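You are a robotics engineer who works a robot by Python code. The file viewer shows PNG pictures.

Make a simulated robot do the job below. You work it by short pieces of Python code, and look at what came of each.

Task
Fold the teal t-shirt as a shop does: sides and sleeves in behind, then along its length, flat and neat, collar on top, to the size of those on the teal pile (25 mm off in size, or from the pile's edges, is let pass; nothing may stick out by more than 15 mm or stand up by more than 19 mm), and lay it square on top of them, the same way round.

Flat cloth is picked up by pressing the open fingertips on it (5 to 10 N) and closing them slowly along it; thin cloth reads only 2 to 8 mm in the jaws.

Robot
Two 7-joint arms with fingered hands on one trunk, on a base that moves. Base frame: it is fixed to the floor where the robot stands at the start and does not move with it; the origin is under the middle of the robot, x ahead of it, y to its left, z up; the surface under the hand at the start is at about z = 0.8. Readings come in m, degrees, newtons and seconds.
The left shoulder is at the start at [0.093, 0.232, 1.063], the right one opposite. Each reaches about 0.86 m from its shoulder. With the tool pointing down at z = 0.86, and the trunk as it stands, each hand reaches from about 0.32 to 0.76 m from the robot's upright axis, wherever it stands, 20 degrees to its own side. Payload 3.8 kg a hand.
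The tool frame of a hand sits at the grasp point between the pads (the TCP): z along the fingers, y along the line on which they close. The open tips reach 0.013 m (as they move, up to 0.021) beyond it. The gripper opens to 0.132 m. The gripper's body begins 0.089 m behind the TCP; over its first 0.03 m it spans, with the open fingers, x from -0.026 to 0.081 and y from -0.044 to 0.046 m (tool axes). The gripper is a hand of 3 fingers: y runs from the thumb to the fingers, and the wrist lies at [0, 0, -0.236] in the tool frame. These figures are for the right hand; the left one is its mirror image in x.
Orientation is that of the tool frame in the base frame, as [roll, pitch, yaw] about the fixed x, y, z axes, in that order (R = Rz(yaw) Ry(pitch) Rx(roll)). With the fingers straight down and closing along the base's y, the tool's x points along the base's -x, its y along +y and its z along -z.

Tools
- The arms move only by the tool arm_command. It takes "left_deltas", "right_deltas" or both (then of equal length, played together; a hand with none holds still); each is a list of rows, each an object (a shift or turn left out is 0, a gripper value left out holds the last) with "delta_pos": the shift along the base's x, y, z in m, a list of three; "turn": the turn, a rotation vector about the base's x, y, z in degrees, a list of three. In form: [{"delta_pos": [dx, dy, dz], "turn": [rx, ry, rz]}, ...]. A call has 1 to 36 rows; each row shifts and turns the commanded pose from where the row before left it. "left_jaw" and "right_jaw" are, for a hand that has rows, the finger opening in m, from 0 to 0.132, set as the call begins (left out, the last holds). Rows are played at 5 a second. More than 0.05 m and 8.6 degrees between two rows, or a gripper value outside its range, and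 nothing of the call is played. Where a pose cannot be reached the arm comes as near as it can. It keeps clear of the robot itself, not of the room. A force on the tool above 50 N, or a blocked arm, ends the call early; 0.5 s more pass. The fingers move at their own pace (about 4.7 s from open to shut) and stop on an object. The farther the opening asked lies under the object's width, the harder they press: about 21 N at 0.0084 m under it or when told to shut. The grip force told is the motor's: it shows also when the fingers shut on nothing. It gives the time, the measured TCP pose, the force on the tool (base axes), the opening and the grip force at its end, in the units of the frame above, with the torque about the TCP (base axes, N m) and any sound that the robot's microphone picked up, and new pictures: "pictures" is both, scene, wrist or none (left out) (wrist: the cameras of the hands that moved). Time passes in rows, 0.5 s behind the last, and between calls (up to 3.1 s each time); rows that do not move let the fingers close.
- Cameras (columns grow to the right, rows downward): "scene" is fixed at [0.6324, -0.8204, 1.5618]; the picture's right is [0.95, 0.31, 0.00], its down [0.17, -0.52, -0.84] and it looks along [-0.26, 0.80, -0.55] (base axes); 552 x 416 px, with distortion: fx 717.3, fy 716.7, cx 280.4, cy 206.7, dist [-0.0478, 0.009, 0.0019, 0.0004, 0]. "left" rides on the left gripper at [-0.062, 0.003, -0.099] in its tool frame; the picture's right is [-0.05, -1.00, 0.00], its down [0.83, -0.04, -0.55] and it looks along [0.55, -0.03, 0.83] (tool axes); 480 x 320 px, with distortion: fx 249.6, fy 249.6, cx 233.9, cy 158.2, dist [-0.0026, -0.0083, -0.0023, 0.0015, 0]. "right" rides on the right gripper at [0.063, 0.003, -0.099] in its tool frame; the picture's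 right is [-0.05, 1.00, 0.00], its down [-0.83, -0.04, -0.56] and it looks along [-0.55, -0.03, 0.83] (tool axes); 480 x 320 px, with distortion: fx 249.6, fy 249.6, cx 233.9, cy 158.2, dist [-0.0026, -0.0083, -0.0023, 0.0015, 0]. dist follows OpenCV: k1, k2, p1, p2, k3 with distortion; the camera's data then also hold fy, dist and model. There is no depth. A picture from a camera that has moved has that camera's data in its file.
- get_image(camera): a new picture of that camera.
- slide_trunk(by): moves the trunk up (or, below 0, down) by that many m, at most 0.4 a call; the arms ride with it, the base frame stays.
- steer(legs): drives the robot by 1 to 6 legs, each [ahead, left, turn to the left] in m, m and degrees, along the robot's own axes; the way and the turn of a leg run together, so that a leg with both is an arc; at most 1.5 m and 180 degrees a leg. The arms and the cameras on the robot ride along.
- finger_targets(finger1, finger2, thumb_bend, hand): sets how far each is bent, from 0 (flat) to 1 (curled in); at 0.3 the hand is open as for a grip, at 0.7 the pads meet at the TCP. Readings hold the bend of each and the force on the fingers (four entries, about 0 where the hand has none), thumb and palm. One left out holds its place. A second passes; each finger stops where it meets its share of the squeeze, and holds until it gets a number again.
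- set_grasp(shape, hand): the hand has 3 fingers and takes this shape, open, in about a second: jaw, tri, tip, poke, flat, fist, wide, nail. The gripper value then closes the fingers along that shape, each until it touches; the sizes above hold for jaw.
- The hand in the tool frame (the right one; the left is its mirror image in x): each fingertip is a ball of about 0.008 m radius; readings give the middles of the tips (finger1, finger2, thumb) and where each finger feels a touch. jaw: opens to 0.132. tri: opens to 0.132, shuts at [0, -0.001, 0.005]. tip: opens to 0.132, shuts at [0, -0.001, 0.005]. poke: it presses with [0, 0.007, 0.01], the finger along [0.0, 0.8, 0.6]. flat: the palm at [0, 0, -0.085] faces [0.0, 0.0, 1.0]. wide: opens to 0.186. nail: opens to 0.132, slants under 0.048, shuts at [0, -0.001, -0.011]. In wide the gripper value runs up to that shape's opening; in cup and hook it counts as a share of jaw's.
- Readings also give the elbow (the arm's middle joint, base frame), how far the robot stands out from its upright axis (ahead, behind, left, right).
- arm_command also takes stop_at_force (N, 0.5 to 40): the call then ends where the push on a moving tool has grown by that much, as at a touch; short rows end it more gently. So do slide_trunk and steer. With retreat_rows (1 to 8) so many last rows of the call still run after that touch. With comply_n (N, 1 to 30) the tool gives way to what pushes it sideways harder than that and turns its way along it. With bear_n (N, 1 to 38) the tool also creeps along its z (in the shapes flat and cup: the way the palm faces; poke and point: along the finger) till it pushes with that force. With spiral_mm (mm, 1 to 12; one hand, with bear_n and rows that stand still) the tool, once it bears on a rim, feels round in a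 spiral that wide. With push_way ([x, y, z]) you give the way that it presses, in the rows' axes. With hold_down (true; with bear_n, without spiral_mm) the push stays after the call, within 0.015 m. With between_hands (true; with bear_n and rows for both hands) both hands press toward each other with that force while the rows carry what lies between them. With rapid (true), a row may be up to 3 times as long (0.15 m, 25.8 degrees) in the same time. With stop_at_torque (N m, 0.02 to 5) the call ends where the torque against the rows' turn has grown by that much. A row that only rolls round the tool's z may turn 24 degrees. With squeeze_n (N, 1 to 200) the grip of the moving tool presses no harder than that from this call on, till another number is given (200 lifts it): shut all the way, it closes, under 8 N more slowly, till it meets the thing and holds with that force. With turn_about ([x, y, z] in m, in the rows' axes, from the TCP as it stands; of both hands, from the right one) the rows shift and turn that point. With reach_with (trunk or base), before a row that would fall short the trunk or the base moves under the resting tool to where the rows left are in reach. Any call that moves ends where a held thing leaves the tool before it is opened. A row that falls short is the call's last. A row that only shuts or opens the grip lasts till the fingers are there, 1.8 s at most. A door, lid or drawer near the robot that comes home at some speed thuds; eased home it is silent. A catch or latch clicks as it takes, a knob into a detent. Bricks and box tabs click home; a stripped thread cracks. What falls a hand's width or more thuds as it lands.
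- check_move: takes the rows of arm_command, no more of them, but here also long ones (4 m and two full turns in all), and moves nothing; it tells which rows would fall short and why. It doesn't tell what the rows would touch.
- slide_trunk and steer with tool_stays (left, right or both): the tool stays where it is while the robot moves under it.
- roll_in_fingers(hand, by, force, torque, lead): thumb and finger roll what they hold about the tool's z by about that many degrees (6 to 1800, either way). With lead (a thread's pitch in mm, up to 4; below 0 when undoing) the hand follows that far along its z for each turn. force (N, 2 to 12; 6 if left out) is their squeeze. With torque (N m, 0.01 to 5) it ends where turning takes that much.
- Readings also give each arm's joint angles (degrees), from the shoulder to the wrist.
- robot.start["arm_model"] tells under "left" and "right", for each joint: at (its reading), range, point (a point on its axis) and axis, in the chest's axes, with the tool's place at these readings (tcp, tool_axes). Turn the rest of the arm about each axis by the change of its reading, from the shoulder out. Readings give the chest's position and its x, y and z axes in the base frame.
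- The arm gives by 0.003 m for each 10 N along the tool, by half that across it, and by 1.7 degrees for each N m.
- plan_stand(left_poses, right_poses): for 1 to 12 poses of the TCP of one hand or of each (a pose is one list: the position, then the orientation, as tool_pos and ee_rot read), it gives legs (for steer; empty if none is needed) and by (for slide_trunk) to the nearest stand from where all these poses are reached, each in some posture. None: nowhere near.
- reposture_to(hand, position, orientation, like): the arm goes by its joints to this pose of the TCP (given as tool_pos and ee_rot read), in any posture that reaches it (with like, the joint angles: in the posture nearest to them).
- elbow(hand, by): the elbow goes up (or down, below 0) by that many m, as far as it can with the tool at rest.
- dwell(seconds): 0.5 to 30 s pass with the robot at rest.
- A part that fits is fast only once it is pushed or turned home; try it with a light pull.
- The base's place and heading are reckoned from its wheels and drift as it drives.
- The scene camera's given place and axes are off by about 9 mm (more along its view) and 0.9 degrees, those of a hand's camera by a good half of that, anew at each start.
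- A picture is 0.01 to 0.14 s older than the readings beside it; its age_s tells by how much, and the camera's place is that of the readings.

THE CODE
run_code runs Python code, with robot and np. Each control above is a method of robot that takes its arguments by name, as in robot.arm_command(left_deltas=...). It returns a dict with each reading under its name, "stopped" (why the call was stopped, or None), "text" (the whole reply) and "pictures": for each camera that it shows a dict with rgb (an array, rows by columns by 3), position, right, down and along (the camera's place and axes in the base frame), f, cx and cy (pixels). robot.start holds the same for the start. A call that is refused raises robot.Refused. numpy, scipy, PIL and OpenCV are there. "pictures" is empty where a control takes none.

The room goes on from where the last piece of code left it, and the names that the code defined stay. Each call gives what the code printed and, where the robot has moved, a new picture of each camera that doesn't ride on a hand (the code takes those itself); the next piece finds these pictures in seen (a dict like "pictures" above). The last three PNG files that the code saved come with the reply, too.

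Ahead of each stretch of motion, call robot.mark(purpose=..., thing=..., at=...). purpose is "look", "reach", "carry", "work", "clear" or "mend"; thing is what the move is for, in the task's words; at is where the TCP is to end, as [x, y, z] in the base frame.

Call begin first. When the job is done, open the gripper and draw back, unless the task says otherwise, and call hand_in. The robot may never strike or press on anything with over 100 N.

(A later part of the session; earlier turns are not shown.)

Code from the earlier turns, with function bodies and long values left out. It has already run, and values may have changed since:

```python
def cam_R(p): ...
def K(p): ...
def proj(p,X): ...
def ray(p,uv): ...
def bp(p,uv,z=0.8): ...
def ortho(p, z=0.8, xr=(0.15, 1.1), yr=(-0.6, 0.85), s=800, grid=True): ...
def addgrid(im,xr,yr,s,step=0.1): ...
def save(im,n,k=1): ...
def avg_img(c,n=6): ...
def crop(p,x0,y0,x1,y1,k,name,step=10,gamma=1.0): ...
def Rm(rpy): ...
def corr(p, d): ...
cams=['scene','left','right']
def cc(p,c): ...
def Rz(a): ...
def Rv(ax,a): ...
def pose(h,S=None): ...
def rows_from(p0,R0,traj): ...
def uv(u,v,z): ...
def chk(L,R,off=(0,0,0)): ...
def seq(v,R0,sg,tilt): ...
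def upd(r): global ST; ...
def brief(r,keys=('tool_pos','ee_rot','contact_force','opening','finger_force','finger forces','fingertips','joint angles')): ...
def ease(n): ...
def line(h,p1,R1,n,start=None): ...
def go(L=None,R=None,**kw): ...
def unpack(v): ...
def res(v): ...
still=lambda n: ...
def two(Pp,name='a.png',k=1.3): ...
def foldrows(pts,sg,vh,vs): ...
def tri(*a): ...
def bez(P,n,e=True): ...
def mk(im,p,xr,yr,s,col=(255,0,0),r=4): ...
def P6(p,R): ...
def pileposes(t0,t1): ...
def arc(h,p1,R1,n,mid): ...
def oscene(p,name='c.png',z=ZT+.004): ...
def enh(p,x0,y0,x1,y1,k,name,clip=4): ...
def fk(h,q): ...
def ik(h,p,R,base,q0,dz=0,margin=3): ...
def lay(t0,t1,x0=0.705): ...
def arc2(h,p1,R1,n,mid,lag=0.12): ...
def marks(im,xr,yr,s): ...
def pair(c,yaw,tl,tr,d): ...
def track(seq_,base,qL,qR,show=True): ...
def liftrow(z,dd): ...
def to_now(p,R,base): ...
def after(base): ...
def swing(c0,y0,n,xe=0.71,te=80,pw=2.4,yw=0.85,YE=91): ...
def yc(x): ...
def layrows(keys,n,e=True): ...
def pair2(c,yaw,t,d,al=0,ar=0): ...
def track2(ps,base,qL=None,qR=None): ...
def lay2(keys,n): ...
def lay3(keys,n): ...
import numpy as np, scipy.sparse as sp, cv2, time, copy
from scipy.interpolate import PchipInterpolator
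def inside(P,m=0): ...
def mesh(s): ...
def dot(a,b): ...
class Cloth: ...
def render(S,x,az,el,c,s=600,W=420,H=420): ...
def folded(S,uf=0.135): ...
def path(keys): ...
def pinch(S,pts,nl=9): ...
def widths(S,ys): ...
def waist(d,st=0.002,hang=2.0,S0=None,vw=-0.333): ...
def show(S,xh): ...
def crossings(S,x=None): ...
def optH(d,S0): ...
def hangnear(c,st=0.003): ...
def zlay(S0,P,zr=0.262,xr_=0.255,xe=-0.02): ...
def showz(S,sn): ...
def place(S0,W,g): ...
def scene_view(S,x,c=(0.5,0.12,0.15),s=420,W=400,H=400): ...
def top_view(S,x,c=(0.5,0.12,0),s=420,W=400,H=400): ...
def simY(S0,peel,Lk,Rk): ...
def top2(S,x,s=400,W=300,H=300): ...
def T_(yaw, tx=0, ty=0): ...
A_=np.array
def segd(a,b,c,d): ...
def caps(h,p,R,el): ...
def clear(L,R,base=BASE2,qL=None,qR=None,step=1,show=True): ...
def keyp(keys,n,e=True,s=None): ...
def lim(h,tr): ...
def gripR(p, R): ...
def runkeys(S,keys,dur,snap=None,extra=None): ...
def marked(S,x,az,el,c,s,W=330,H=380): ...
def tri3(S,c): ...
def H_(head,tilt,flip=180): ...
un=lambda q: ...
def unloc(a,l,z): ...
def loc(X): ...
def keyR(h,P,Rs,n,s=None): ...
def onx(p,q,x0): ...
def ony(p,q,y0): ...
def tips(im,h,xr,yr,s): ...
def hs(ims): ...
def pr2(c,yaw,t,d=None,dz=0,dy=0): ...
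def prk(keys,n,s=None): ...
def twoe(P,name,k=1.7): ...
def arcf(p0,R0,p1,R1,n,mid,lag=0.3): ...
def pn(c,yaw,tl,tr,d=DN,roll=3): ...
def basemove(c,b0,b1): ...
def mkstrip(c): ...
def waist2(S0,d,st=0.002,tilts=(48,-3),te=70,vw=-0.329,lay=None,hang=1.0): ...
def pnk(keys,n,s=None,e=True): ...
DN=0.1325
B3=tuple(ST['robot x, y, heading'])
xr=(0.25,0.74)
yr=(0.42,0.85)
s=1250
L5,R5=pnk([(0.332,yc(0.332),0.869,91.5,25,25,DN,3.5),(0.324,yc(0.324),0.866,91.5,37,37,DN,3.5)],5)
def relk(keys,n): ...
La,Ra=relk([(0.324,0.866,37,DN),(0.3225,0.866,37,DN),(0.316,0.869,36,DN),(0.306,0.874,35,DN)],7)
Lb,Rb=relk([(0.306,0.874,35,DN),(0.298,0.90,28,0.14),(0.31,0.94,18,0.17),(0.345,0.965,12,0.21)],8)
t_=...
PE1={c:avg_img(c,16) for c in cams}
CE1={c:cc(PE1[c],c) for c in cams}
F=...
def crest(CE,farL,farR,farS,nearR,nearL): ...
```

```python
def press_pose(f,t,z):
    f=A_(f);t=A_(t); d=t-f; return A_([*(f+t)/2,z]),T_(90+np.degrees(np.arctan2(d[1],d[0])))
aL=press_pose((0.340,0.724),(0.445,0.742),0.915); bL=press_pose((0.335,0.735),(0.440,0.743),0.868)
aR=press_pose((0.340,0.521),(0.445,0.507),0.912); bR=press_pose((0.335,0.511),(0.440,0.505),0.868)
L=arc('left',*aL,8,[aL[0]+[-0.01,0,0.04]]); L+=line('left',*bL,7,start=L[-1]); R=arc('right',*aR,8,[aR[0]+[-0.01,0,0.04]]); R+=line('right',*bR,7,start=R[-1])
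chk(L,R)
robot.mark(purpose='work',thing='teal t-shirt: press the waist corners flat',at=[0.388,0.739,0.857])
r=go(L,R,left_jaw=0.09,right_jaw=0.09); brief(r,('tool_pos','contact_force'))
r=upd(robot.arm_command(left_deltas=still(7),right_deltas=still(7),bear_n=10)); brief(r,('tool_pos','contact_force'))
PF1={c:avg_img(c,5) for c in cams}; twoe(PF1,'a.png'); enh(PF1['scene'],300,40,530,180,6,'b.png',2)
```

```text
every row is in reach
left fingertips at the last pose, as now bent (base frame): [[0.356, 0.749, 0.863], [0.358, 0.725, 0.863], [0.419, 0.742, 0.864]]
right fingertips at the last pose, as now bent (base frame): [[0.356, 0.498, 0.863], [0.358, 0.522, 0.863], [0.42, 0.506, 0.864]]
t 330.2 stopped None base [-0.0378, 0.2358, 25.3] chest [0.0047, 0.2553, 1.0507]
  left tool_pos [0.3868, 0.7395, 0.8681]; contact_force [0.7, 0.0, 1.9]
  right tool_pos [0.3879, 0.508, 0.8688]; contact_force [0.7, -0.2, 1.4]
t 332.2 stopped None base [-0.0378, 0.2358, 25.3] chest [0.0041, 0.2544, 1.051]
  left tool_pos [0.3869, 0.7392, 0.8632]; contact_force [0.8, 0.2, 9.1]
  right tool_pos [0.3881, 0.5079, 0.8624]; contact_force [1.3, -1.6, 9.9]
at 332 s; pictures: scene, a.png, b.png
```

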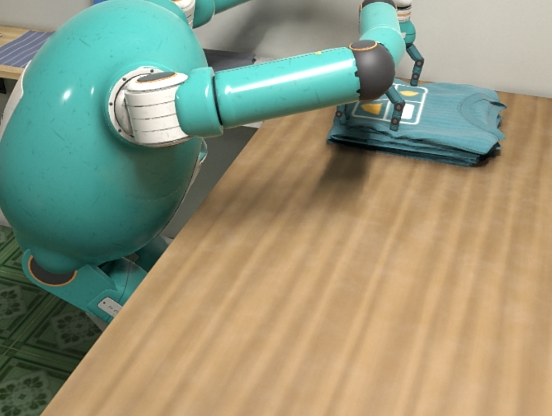

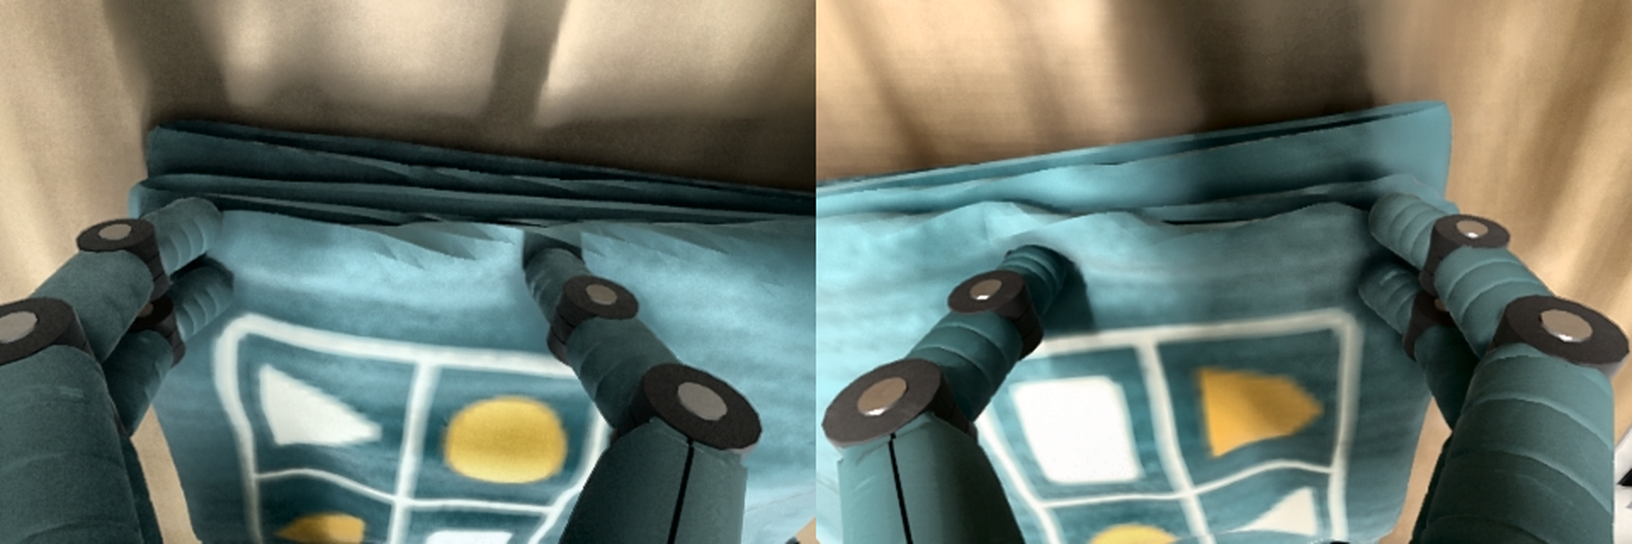

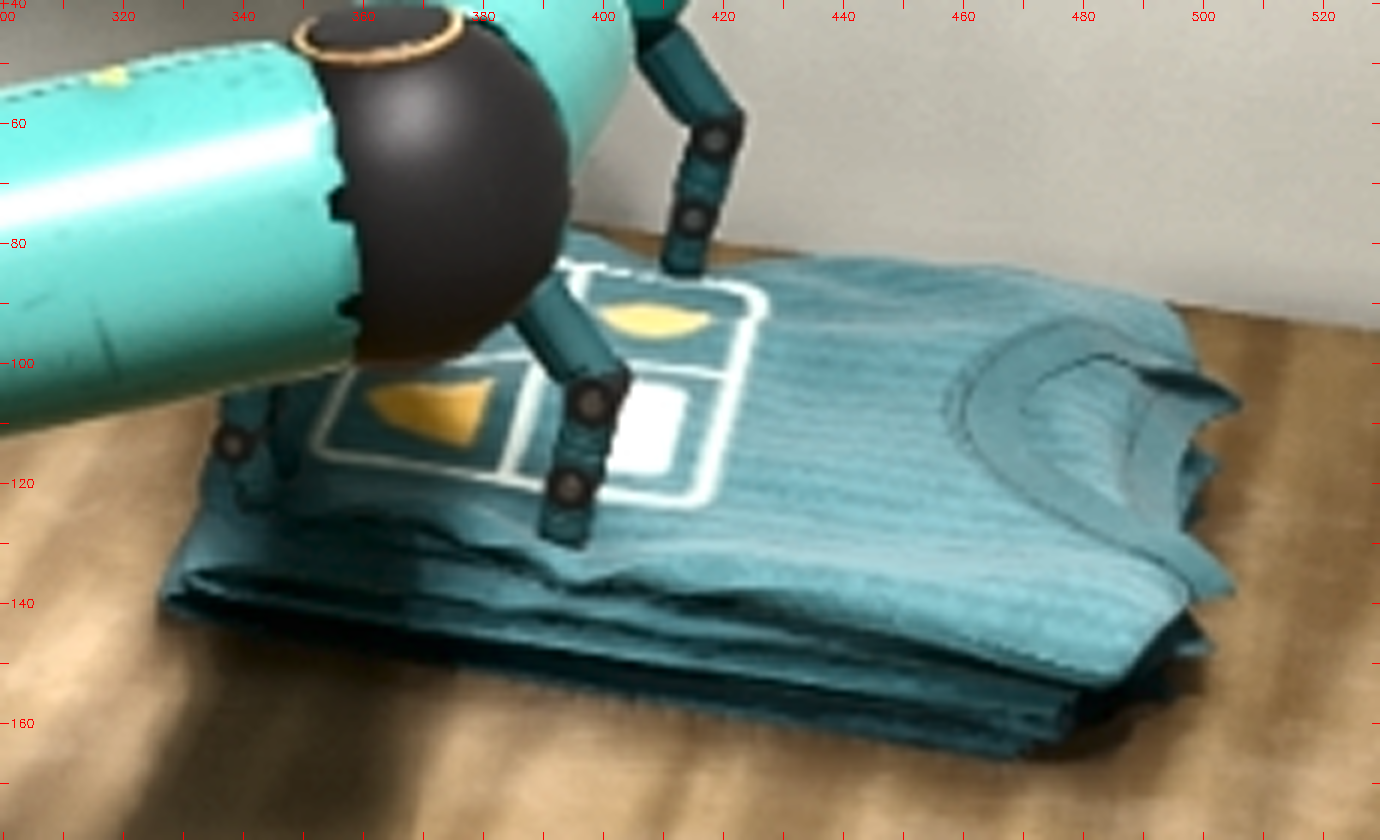

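```python
pl,Rl=pose('left'); pr,Rr=pose('right')
L=arc('left',A_([0.41,0.745,0.955]),T_(93,5),8,[pl+[0,0,0.07]]); R=arc('right',A_([0.41,0.503,0.955]),T_(87,5),8,[pr+[0,0,0.07]])
robot.mark(purpose='reach',thing='teal t-shirt: side folds, to press them flat',at=[0.41,0.745,0.955])
r=go(L,R); brief(r,('tool_pos',))
def look(tag):
    P={c:avg_img(c,1) for c in cams}; P={c:avg_img(c,12) for c in cams}; C={c:cc(P[c],c) for c in cams}; LOOK[tag]=(P,C)
    enh(P['scene'],300,40,530,180,6,'a.png',2); enh(P['left'],60,0,480,290,3.3,'b.png',2.5); enh(P['right'],0,0,420,290,3.3,'c.png',2.5); return P,C
LOOK={}; PG1,CG1=look('p1')
```

```text
t 334.8 stopped None base [-0.0378, 0.2358, 25.3] chest [0.0047, 0.2553, 1.0507]
  left tool_pos [0.4099, 0.7458, 0.9501]
  right tool_pos [0.4101, 0.5036, 0.9495]
at 335 s; pictures: scene, a.png, b.png, c.png
```

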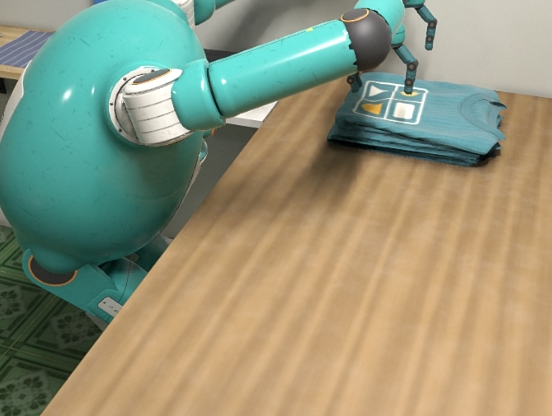

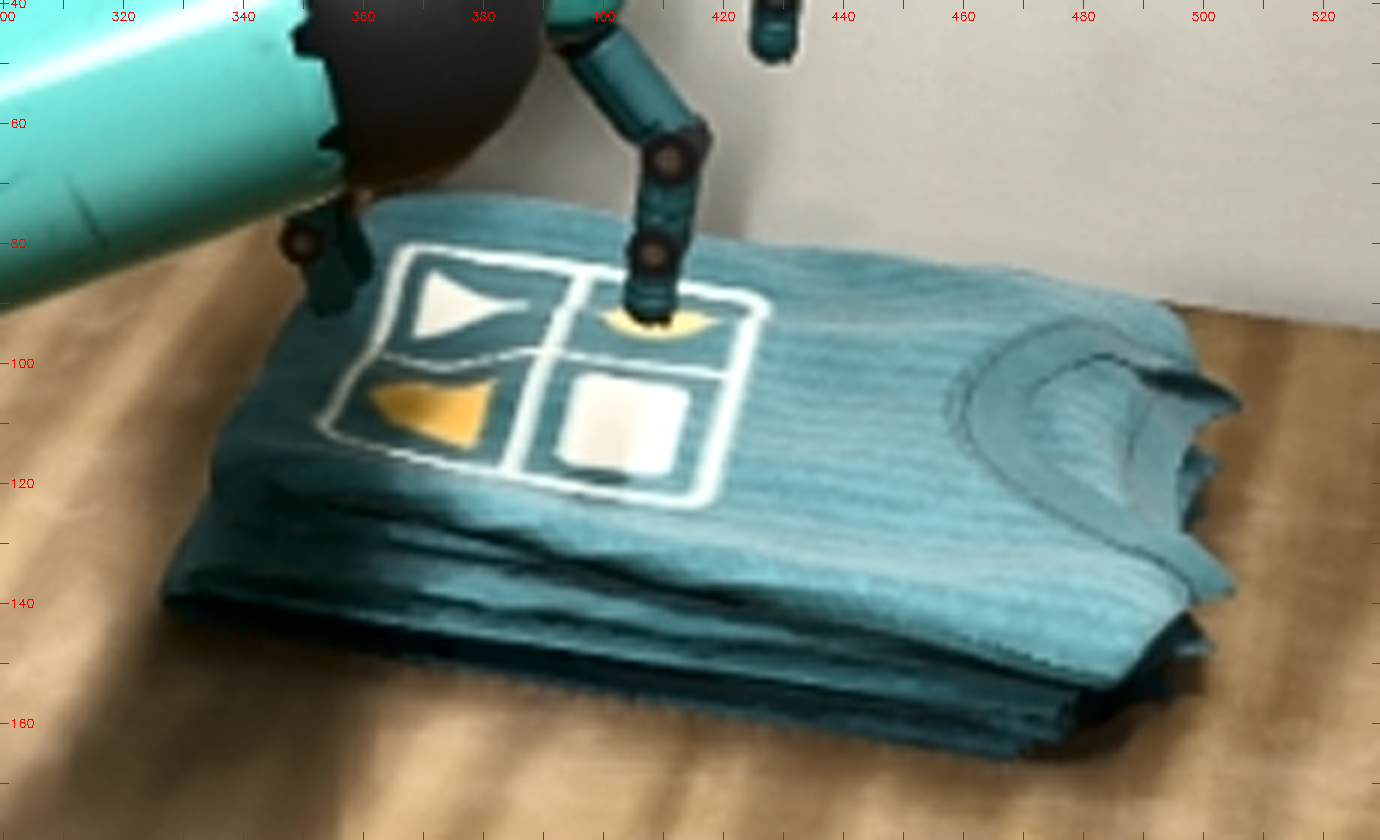

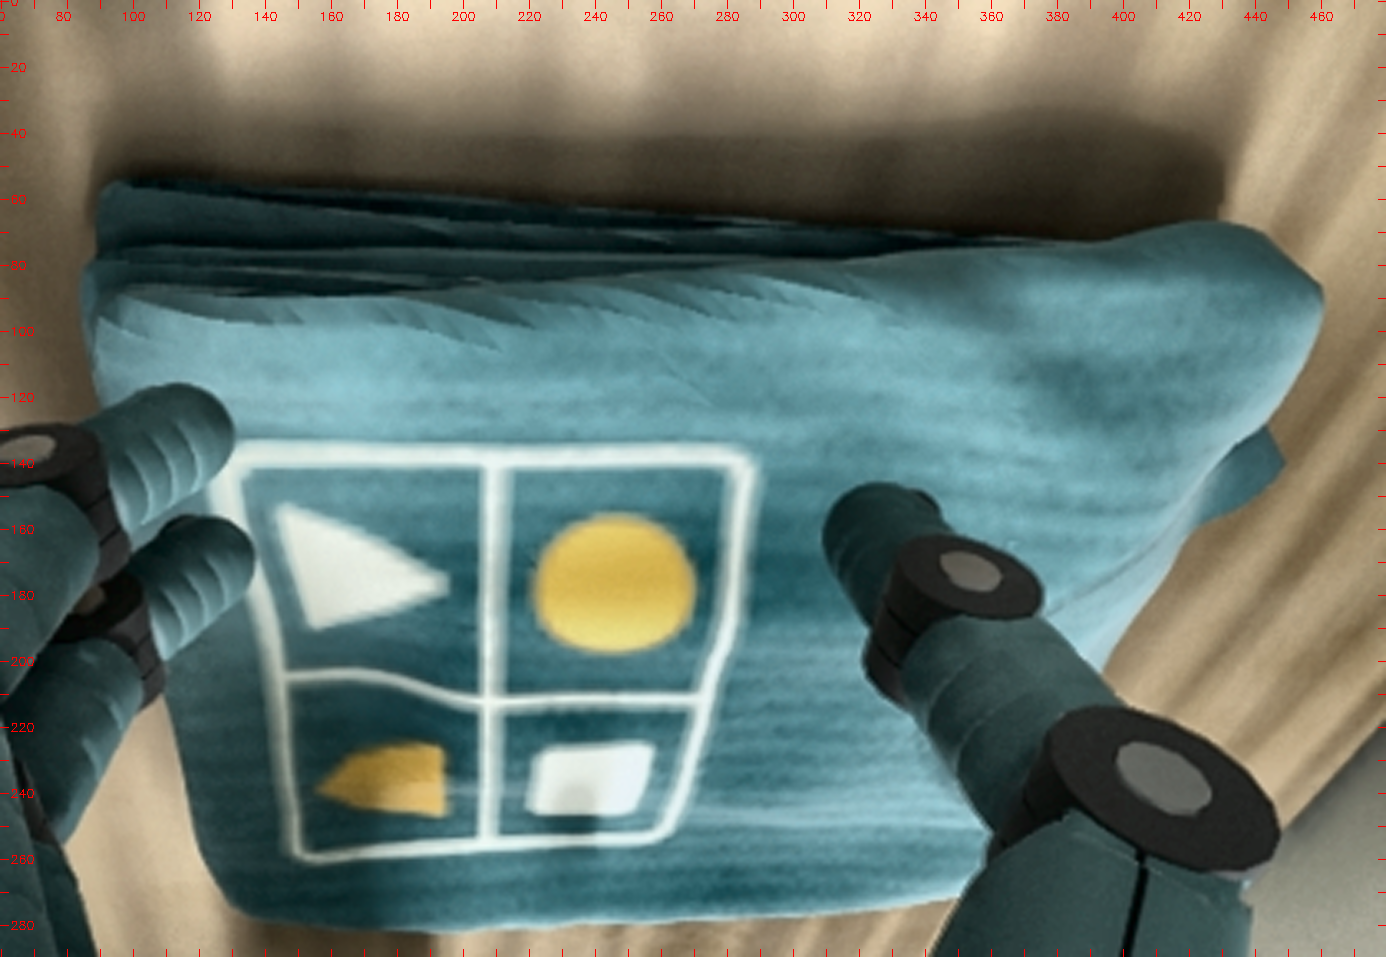

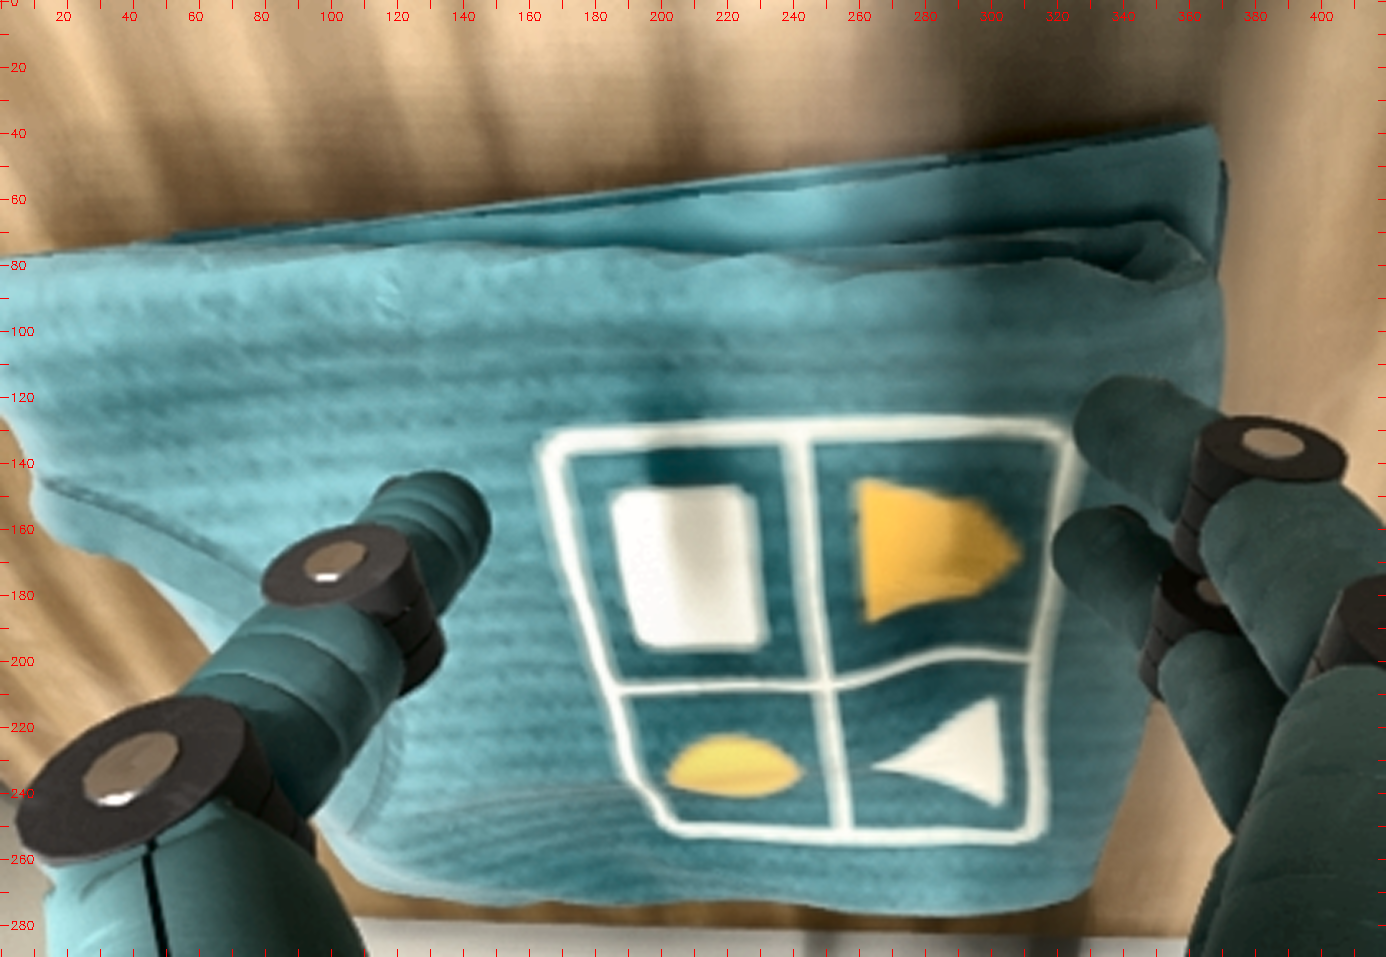

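```python
CE=CG1
F={'corner waist far':dict(left=(131,139),right=(313,251),scene=(367,81)),'corner waist near':dict(left=(151,258),right=(321,131),scene=(353,111)),
'corner top far':dict(left=(285,140),right=(203,250),scene=(426.5,90.5)),'corner top near':dict(left=(260,252),right=(167,135),scene=(417,122.5)),
'cross':dict(left=(208.5,212.5),right=(249.5,207.5),scene=(390.5,98)),'mid waist':dict(left=(144,205),right=(314,199),scene=(362,98.5)),'mid top':dict(left=(274,212),right=(185,209),scene=(422,102)),
'mid far':dict(left=(209,138),right=(255,253),scene=(397,85)),'mid near':dict(left=(207.5,255),right=(242,130),scene=(384.5,117.5)),'dip':dict(left=(172,204),right=(289,197),scene=(374,101))}
for k,v in F.items():
    X,e=tri(*[(CE[c],q) for c,q in v.items()]); X2,e2=tri(*[(CE[c],v[c]) for c in('left','right')]); print(k,X.round(3),X2.round(3),e)
crest(CE,[(95,88),(150,89),(200,87),(260,82),(320,78),(390,73),(425,67),(460,89)],[(328,270),(312,275),(290,277),(260,275),(220,272),(190,272),(150,274),(115,269)],[(365,72),(378,71),(390,73),(405,76),(425,80),(440,80),(460,83),(470,84),(492,89)],
 [(366,82),(350,66),(320,78),(250,80),(180,74),(130,72),(60,74),(5,77)],[(128,273),(140,278),(185,282),(250,279),(300,277),(350,271)])
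```

```text
corner waist far [0.344 0.705 0.862] [0.342 0.705 0.863] [[1.0, -0.3], [-2.3, -0.6], [-1.4, -0.6]]
corner waist near [0.349 0.543 0.862] [0.347 0.543 0.863] [[1.9, -0.7], [-1.7, -0.0], [-1.5, -0.7]]
corner top far [0.48  0.709 0.858] [0.476 0.709 0.861] [[4.4, -1.6], [-2.0, -2.3], [-2.6, -1.0]]
corner top near [0.485 0.543 0.857] [0.481 0.542 0.858] [[3.4, -1.0], [-2.1, -0.6], [-2.8, -0.3]]
cross [0.413 0.625 0.867] [0.411 0.625 0.869] [[2.7, -1.2], [-1.6, -1.5], [-1.8, -1.1]]
mid waist [0.348 0.625 0.856] [0.345 0.625 0.858] [[3.3, -1.1], [-2.8, -1.0], [-2.4, -1.3]]
mid top [0.483 0.626 0.867] [0.48  0.626 0.869] [[2.8, -1.3], [-1.7, -1.8], [-2.0, -0.9]]
mid far [0.412 0.709 0.862] [0.409 0.709 0.864] [[5.2, -1.1], [-1.0, -1.7], [-2.3, -1.1]]
mid near [0.416 0.541 0.858] [0.413 0.541 0.859] [[2.1, -0.9], [-3.2, 0.3], [-2.5, -0.5]]
dip [0.375 0.624 0.854] [0.372 0.624 0.855] [[2.2, -1.0], [-4.3, -0.7], [-2.8, -1.1]]
far outer [[0.325, 0.748], [0.363, 0.75], [0.398, 0.754], [0.442, 0.761], [0.487, 0.767], [0.542, 0.775], [0.568, 0.781], [0.61, 0.767]]
far crest 0.725 [[0.324, 0.875], [0.344, 0.882], [0.369, 0.885], [0.405, 0.883], [0.454, 0.881], [0.492, 0.882], [0.543, 0.887], [0.594, 0.882]] | scene [[0.337, 0.874], [0.367, 0.881], [0.396, 0.88], [0.431, 0.878], [0.478, 0.875], [0.512, 0.88], [0.557, 0.879], [0.579, 0.88], [0.629, 0.875]]
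far crest 0.74 [[0.321, 0.865], [0.341, 0.873], [0.368, 0.876], [0.405, 0.875], [0.457, 0.872], [0.497, 0.874], [0.551, 0.878], [0.604, 0.873]] | scene [[0.334, 0.868], [0.365, 0.875], [0.394, 0.874], [0.429, 0.871], [0.476, 0.868], [0.511, 0.873], [0.556, 0.873], [0.579, 0.873], [0.629, 0.869]]
near outer [[0.32, 0.503], [0.333, 0.491], [0.353, 0.498], [0.403, 0.496], [0.456, 0.488], [0.494, 0.483], [0.553, 0.48], [0.604, 0.479]]
near crest 0.505 [[0.314, 0.858], [0.33, 0.865], [0.387, 0.872], [0.47, 0.872], [0.539, 0.872], [0.615, 0.866]]
near crest 0.52 [[0.318, 0.867], [0.334, 0.874], [0.387, 0.881], [0.467, 0.88], [0.532, 0.881], [0.605, 0.875]]
at 335 s; pictures: none, as the robot has not moved
```

```python
aL=press_pose((0.362,0.730),(0.408,0.740),0.905); bL=press_pose((0.361,0.734),(0.407,0.742),0.868)
aR=press_pose((0.364,0.514),(0.410,0.508),0.905); bR=press_pose((0.363,0.510),(0.409,0.505),0.868)
L=line('left',*aL,9); L+=line('left',*bL,5,start=L[-1]); R=line('right',*aR,9); R+=line('right',*bR,5,start=R[-1])
robot.mark(purpose='work',thing='teal t-shirt: press the side folds flat',at=[0.384,0.738,0.86])
r=go(L,R,left_jaw=0.03,right_jaw=0.03); brief(r,('tool_pos','contact_force','opening'))
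r=upd(robot.arm_command(left_deltas=still(10),right_deltas=still(10),bear_n=13)); brief(r,('tool_pos','contact_force'))
pl,Rl=pose('left'); pr,Rr=pose('right')
L=arc('left',A_([0.47,0.748,0.965]),T_(92,10),10,[pl+[0,0,0.09]]); R=arc('right',A_([0.47,0.503,0.965]),T_(88,10),10,[pr+[0,0,0.09]])
robot.mark(purpose='clear',thing='teal t-shirt',at=[0.47,0.748,0.96])
r=go(L,R,left_jaw=0.09,right_jaw=0.09); brief(r,('tool_pos','opening'))
PH1,CH1=look('p2')
```

```text
t 338.1 stopped None base [-0.0378, 0.2358, 25.3] chest [0.0046, 0.2551, 1.0508]
  left tool_pos [0.3852, 0.7376, 0.8681]; contact_force [-0.3, 0.3, 1.2]; opening 0.03
  right tool_pos [0.3863, 0.5069, 0.8691]; contact_force [0.1, -0.1, 1.3]; opening 0.0298
t 340.7 stopped None base [-0.0378, 0.2358, 25.3] chest [0.0038, 0.2543, 1.0509]
  left tool_pos [0.3845, 0.7375, 0.8634]; contact_force [-0.1, 1.4, 12.8]
  right tool_pos [0.3856, 0.507, 0.8628]; contact_force [1.5, -2.4, 12.7]
t 343.1 stopped None base [-0.0378, 0.2358, 25.3] chest [0.0052, 0.2551, 1.05]
  left tool_pos [0.4705, 0.7482, 0.9583]; opening 0.0924
  right tool_pos [0.4709, 0.5024, 0.9588]; opening 0.091
at 343 s; pictures: scene, a.png, b.png, c.png
```

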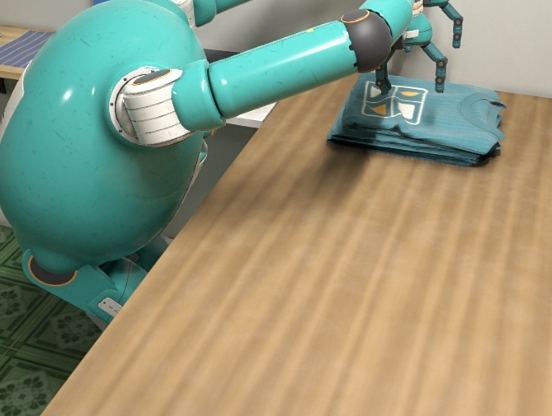

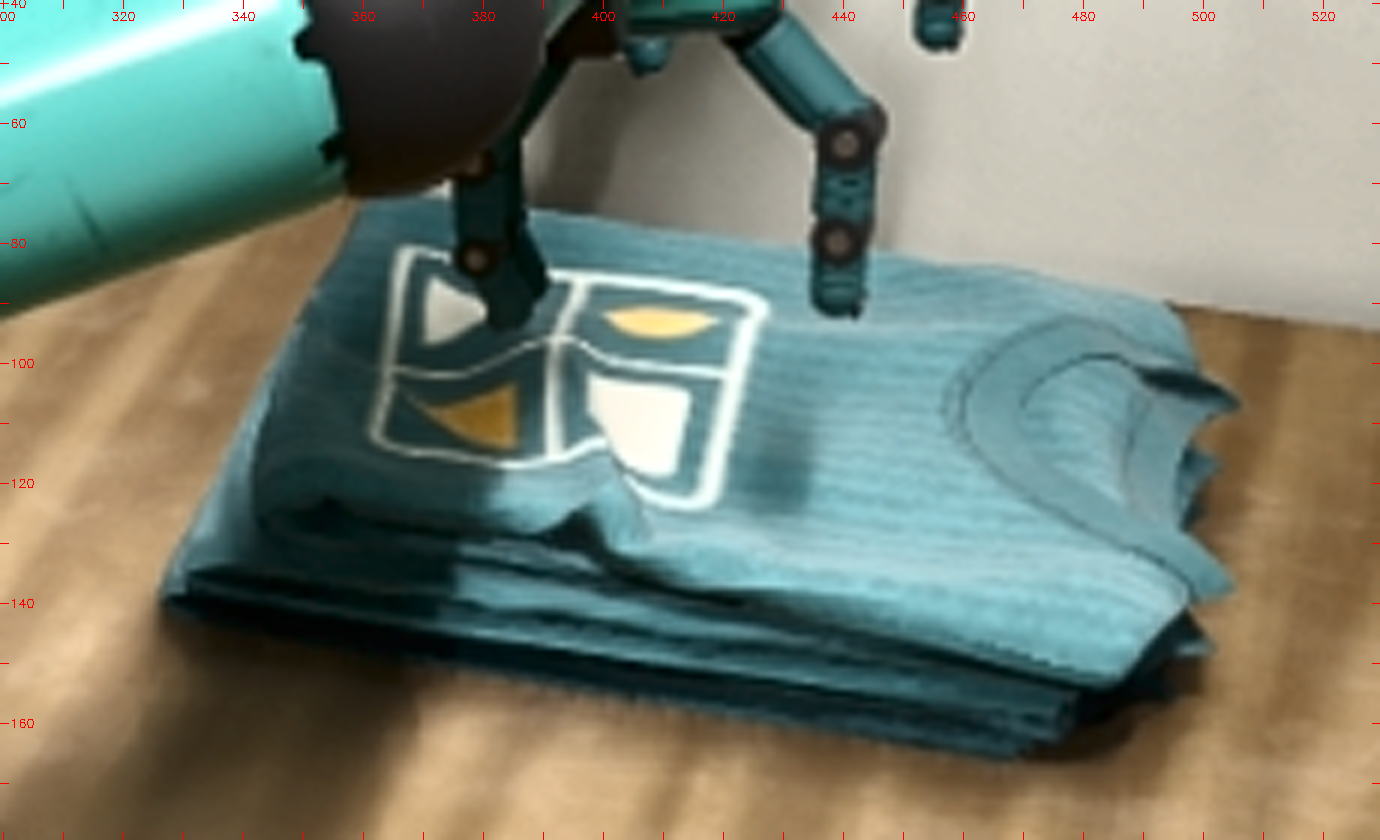

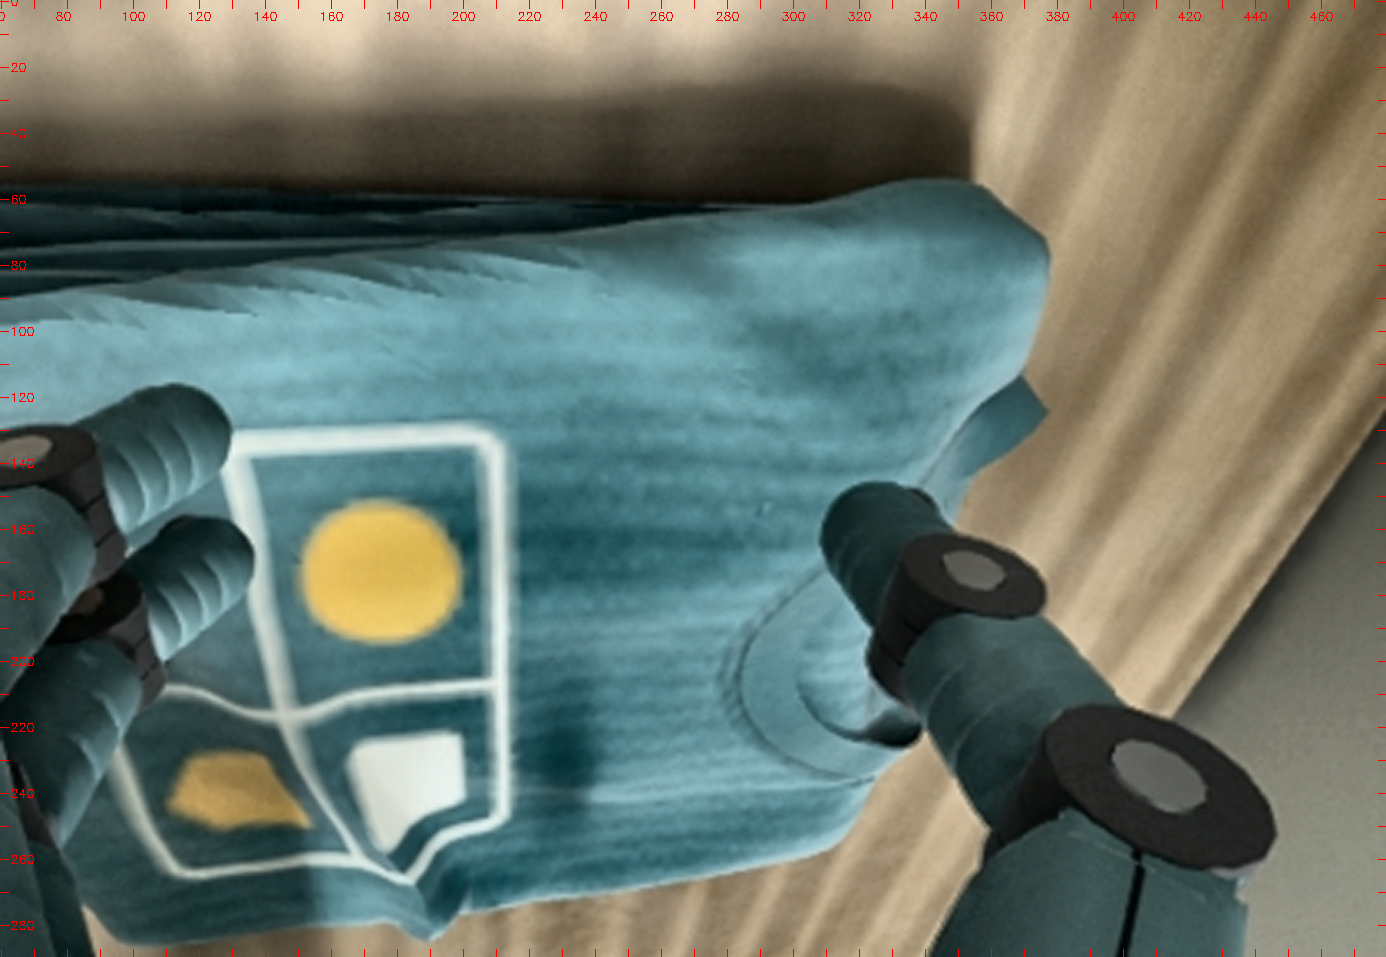

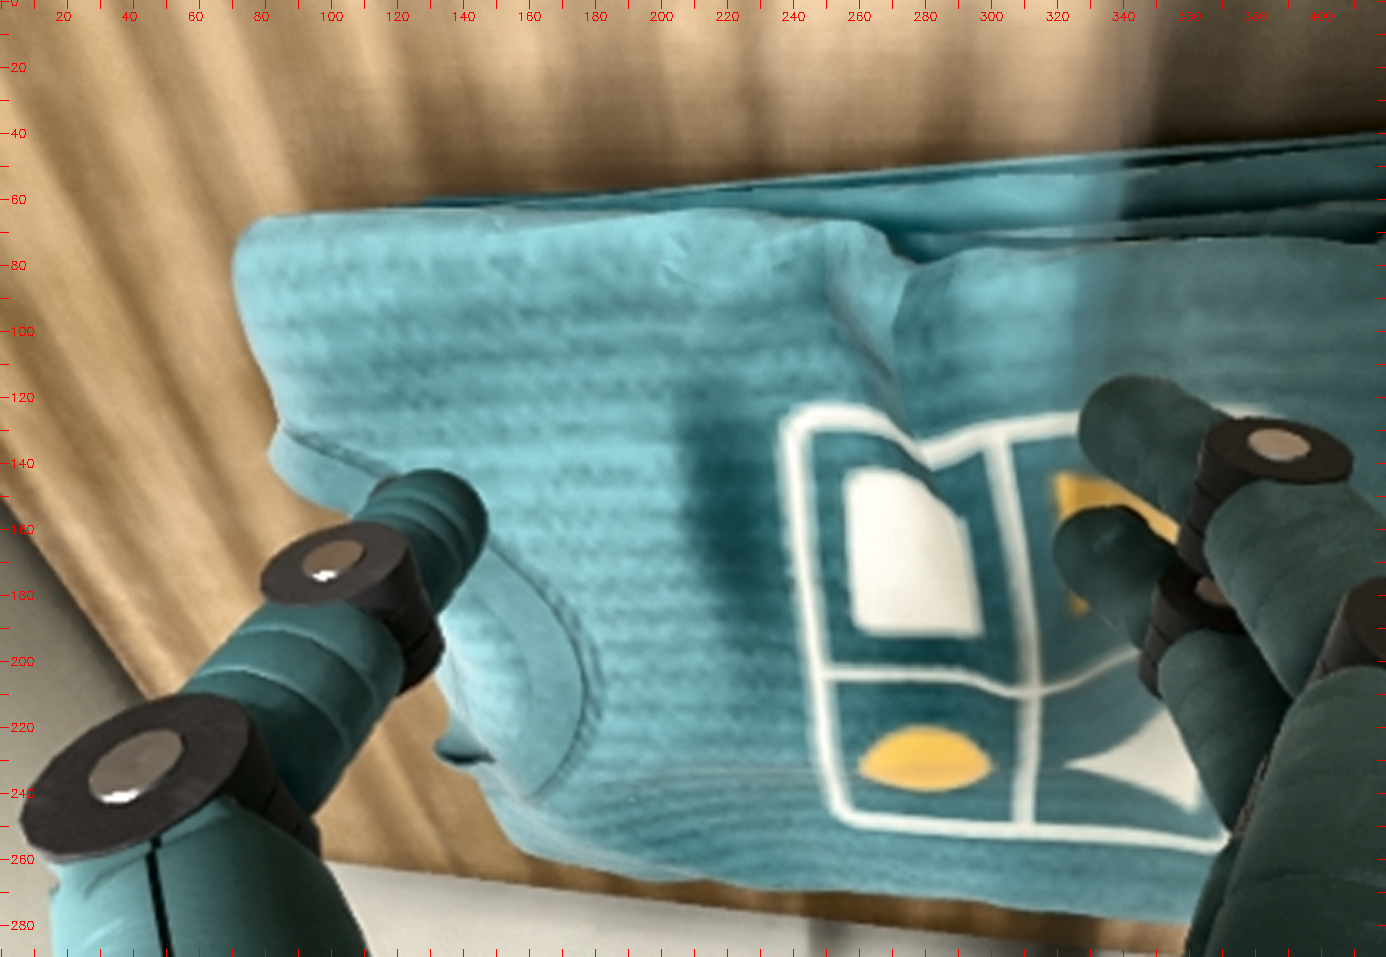

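```python
P,C=look('p3')
print(pose('left'),pose('right'))
```

```text
(array([0.4705, 0.7482, 0.9583]), array([[ 0.0279, -0.985 ,  0.1704],
       [-0.9996, -0.0293, -0.0056],
       [ 0.0105, -0.1702, -0.9854]])) (array([0.4709, 0.5024, 0.9588]), array([[-0.0349, -0.9845,  0.1718],
       [-0.9994,  0.0344, -0.006 ],
       [ 0.    , -0.1719, -0.9851]]))
at 343 s; pictures: a.png, b.png, c.png
```

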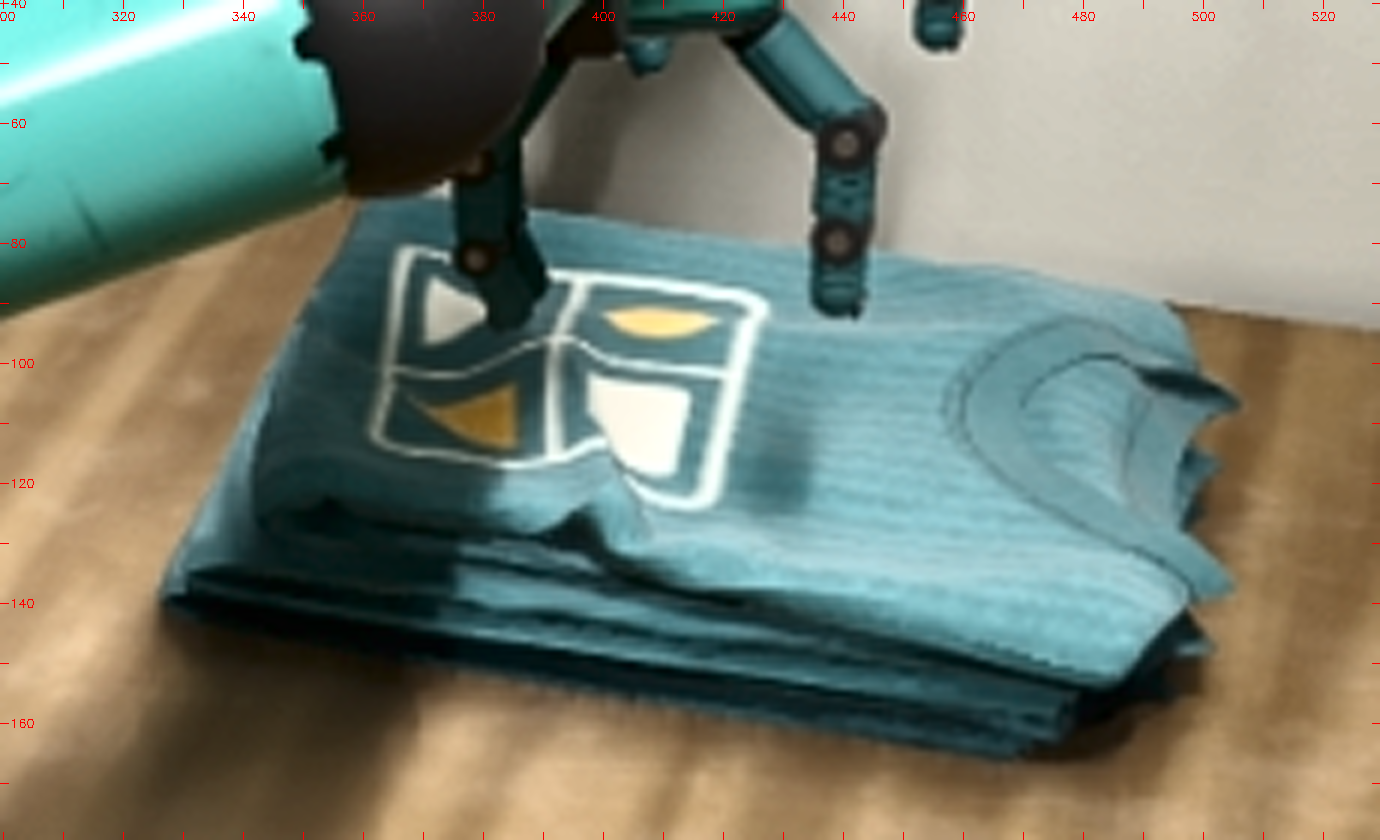

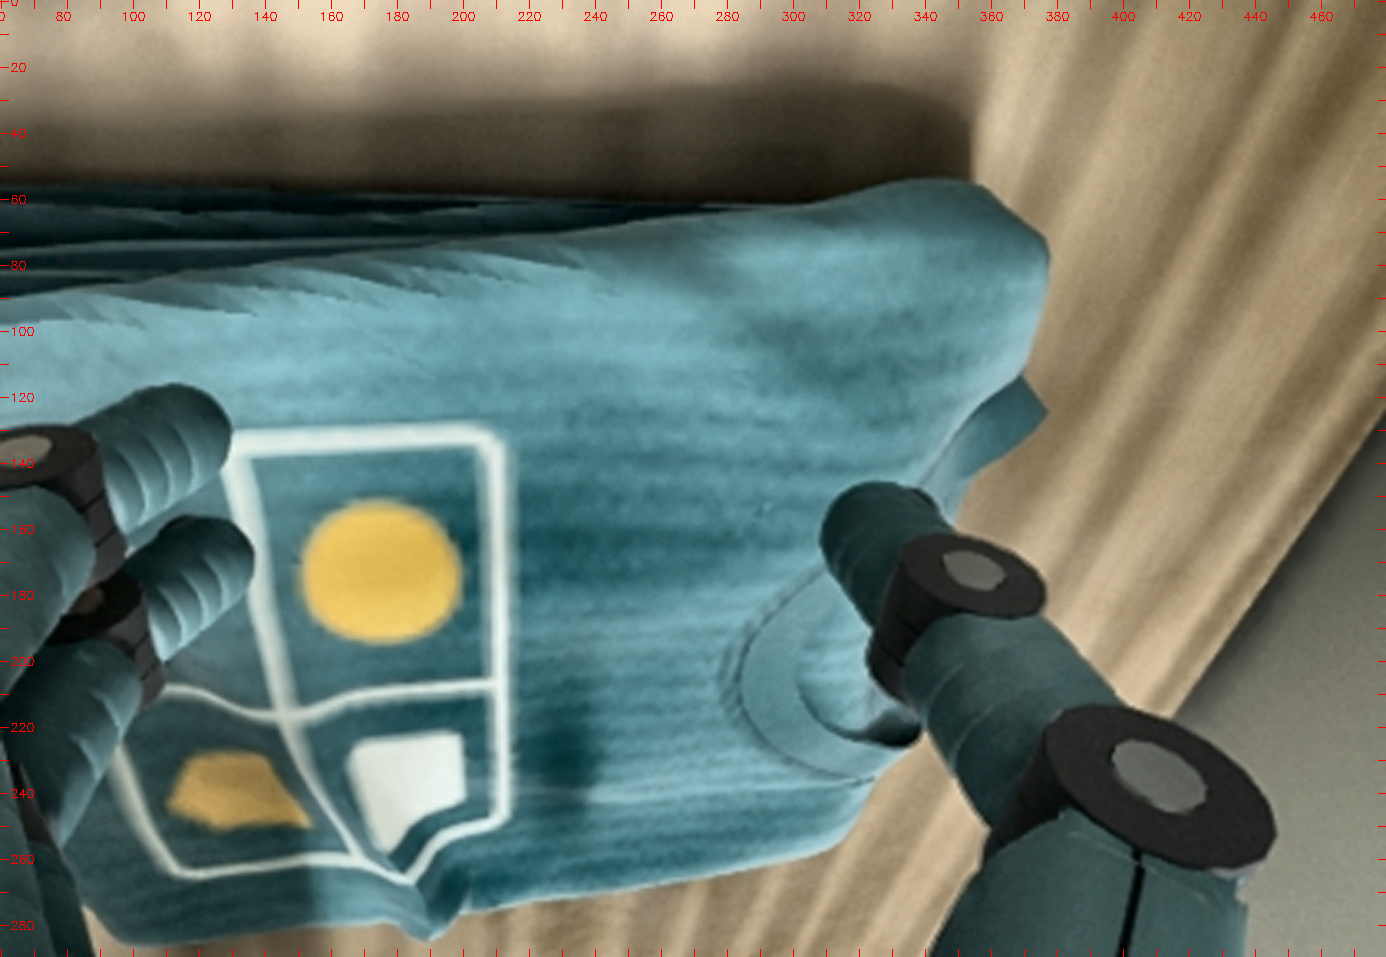

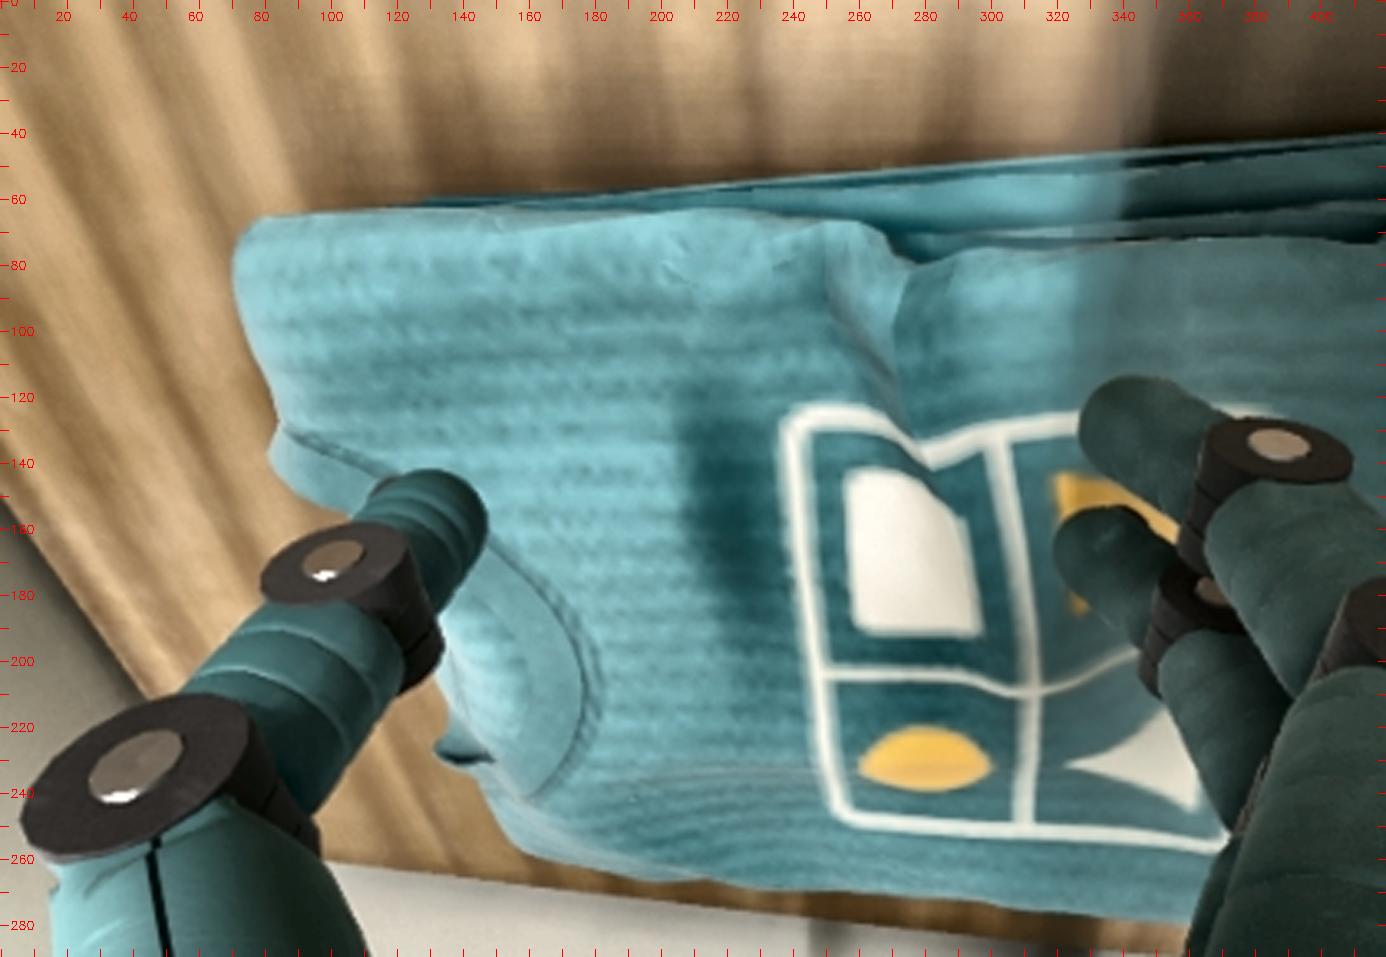

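```python
print(LOOK.keys())
for k in LOOK: print(k,{c:np.round(LOOK[k][1][c]['position'],3).tolist() for c in LOOK[k][1]})
ks=list(LOOK.keys())
enh(LOOK[ks[-3]][0]['scene'],315,60,515,175,7,'a.png',2)
enh(P['scene'],315,60,515,175,7,'b.png',2)
enh(P['right'],200,20,480,200,5,'c.png',2.5)
```

```text
dict_keys(['p1', 'p2', 'p3'])
p1 {'scene': [0.636, -0.826, 1.561], 'left': [0.398, 0.814, 1.049], 'right': [0.393, 0.438, 1.052]}
p2 {'scene': [0.636, -0.826, 1.561], 'left': [0.452, 0.817, 1.056], 'right': [0.446, 0.438, 1.06]}
p3 {'scene': [0.636, -0.826, 1.561], 'left': [0.452, 0.817, 1.056], 'right': [0.446, 0.438, 1.06]}
at 343 s; pictures: a.png, b.png, c.png
```

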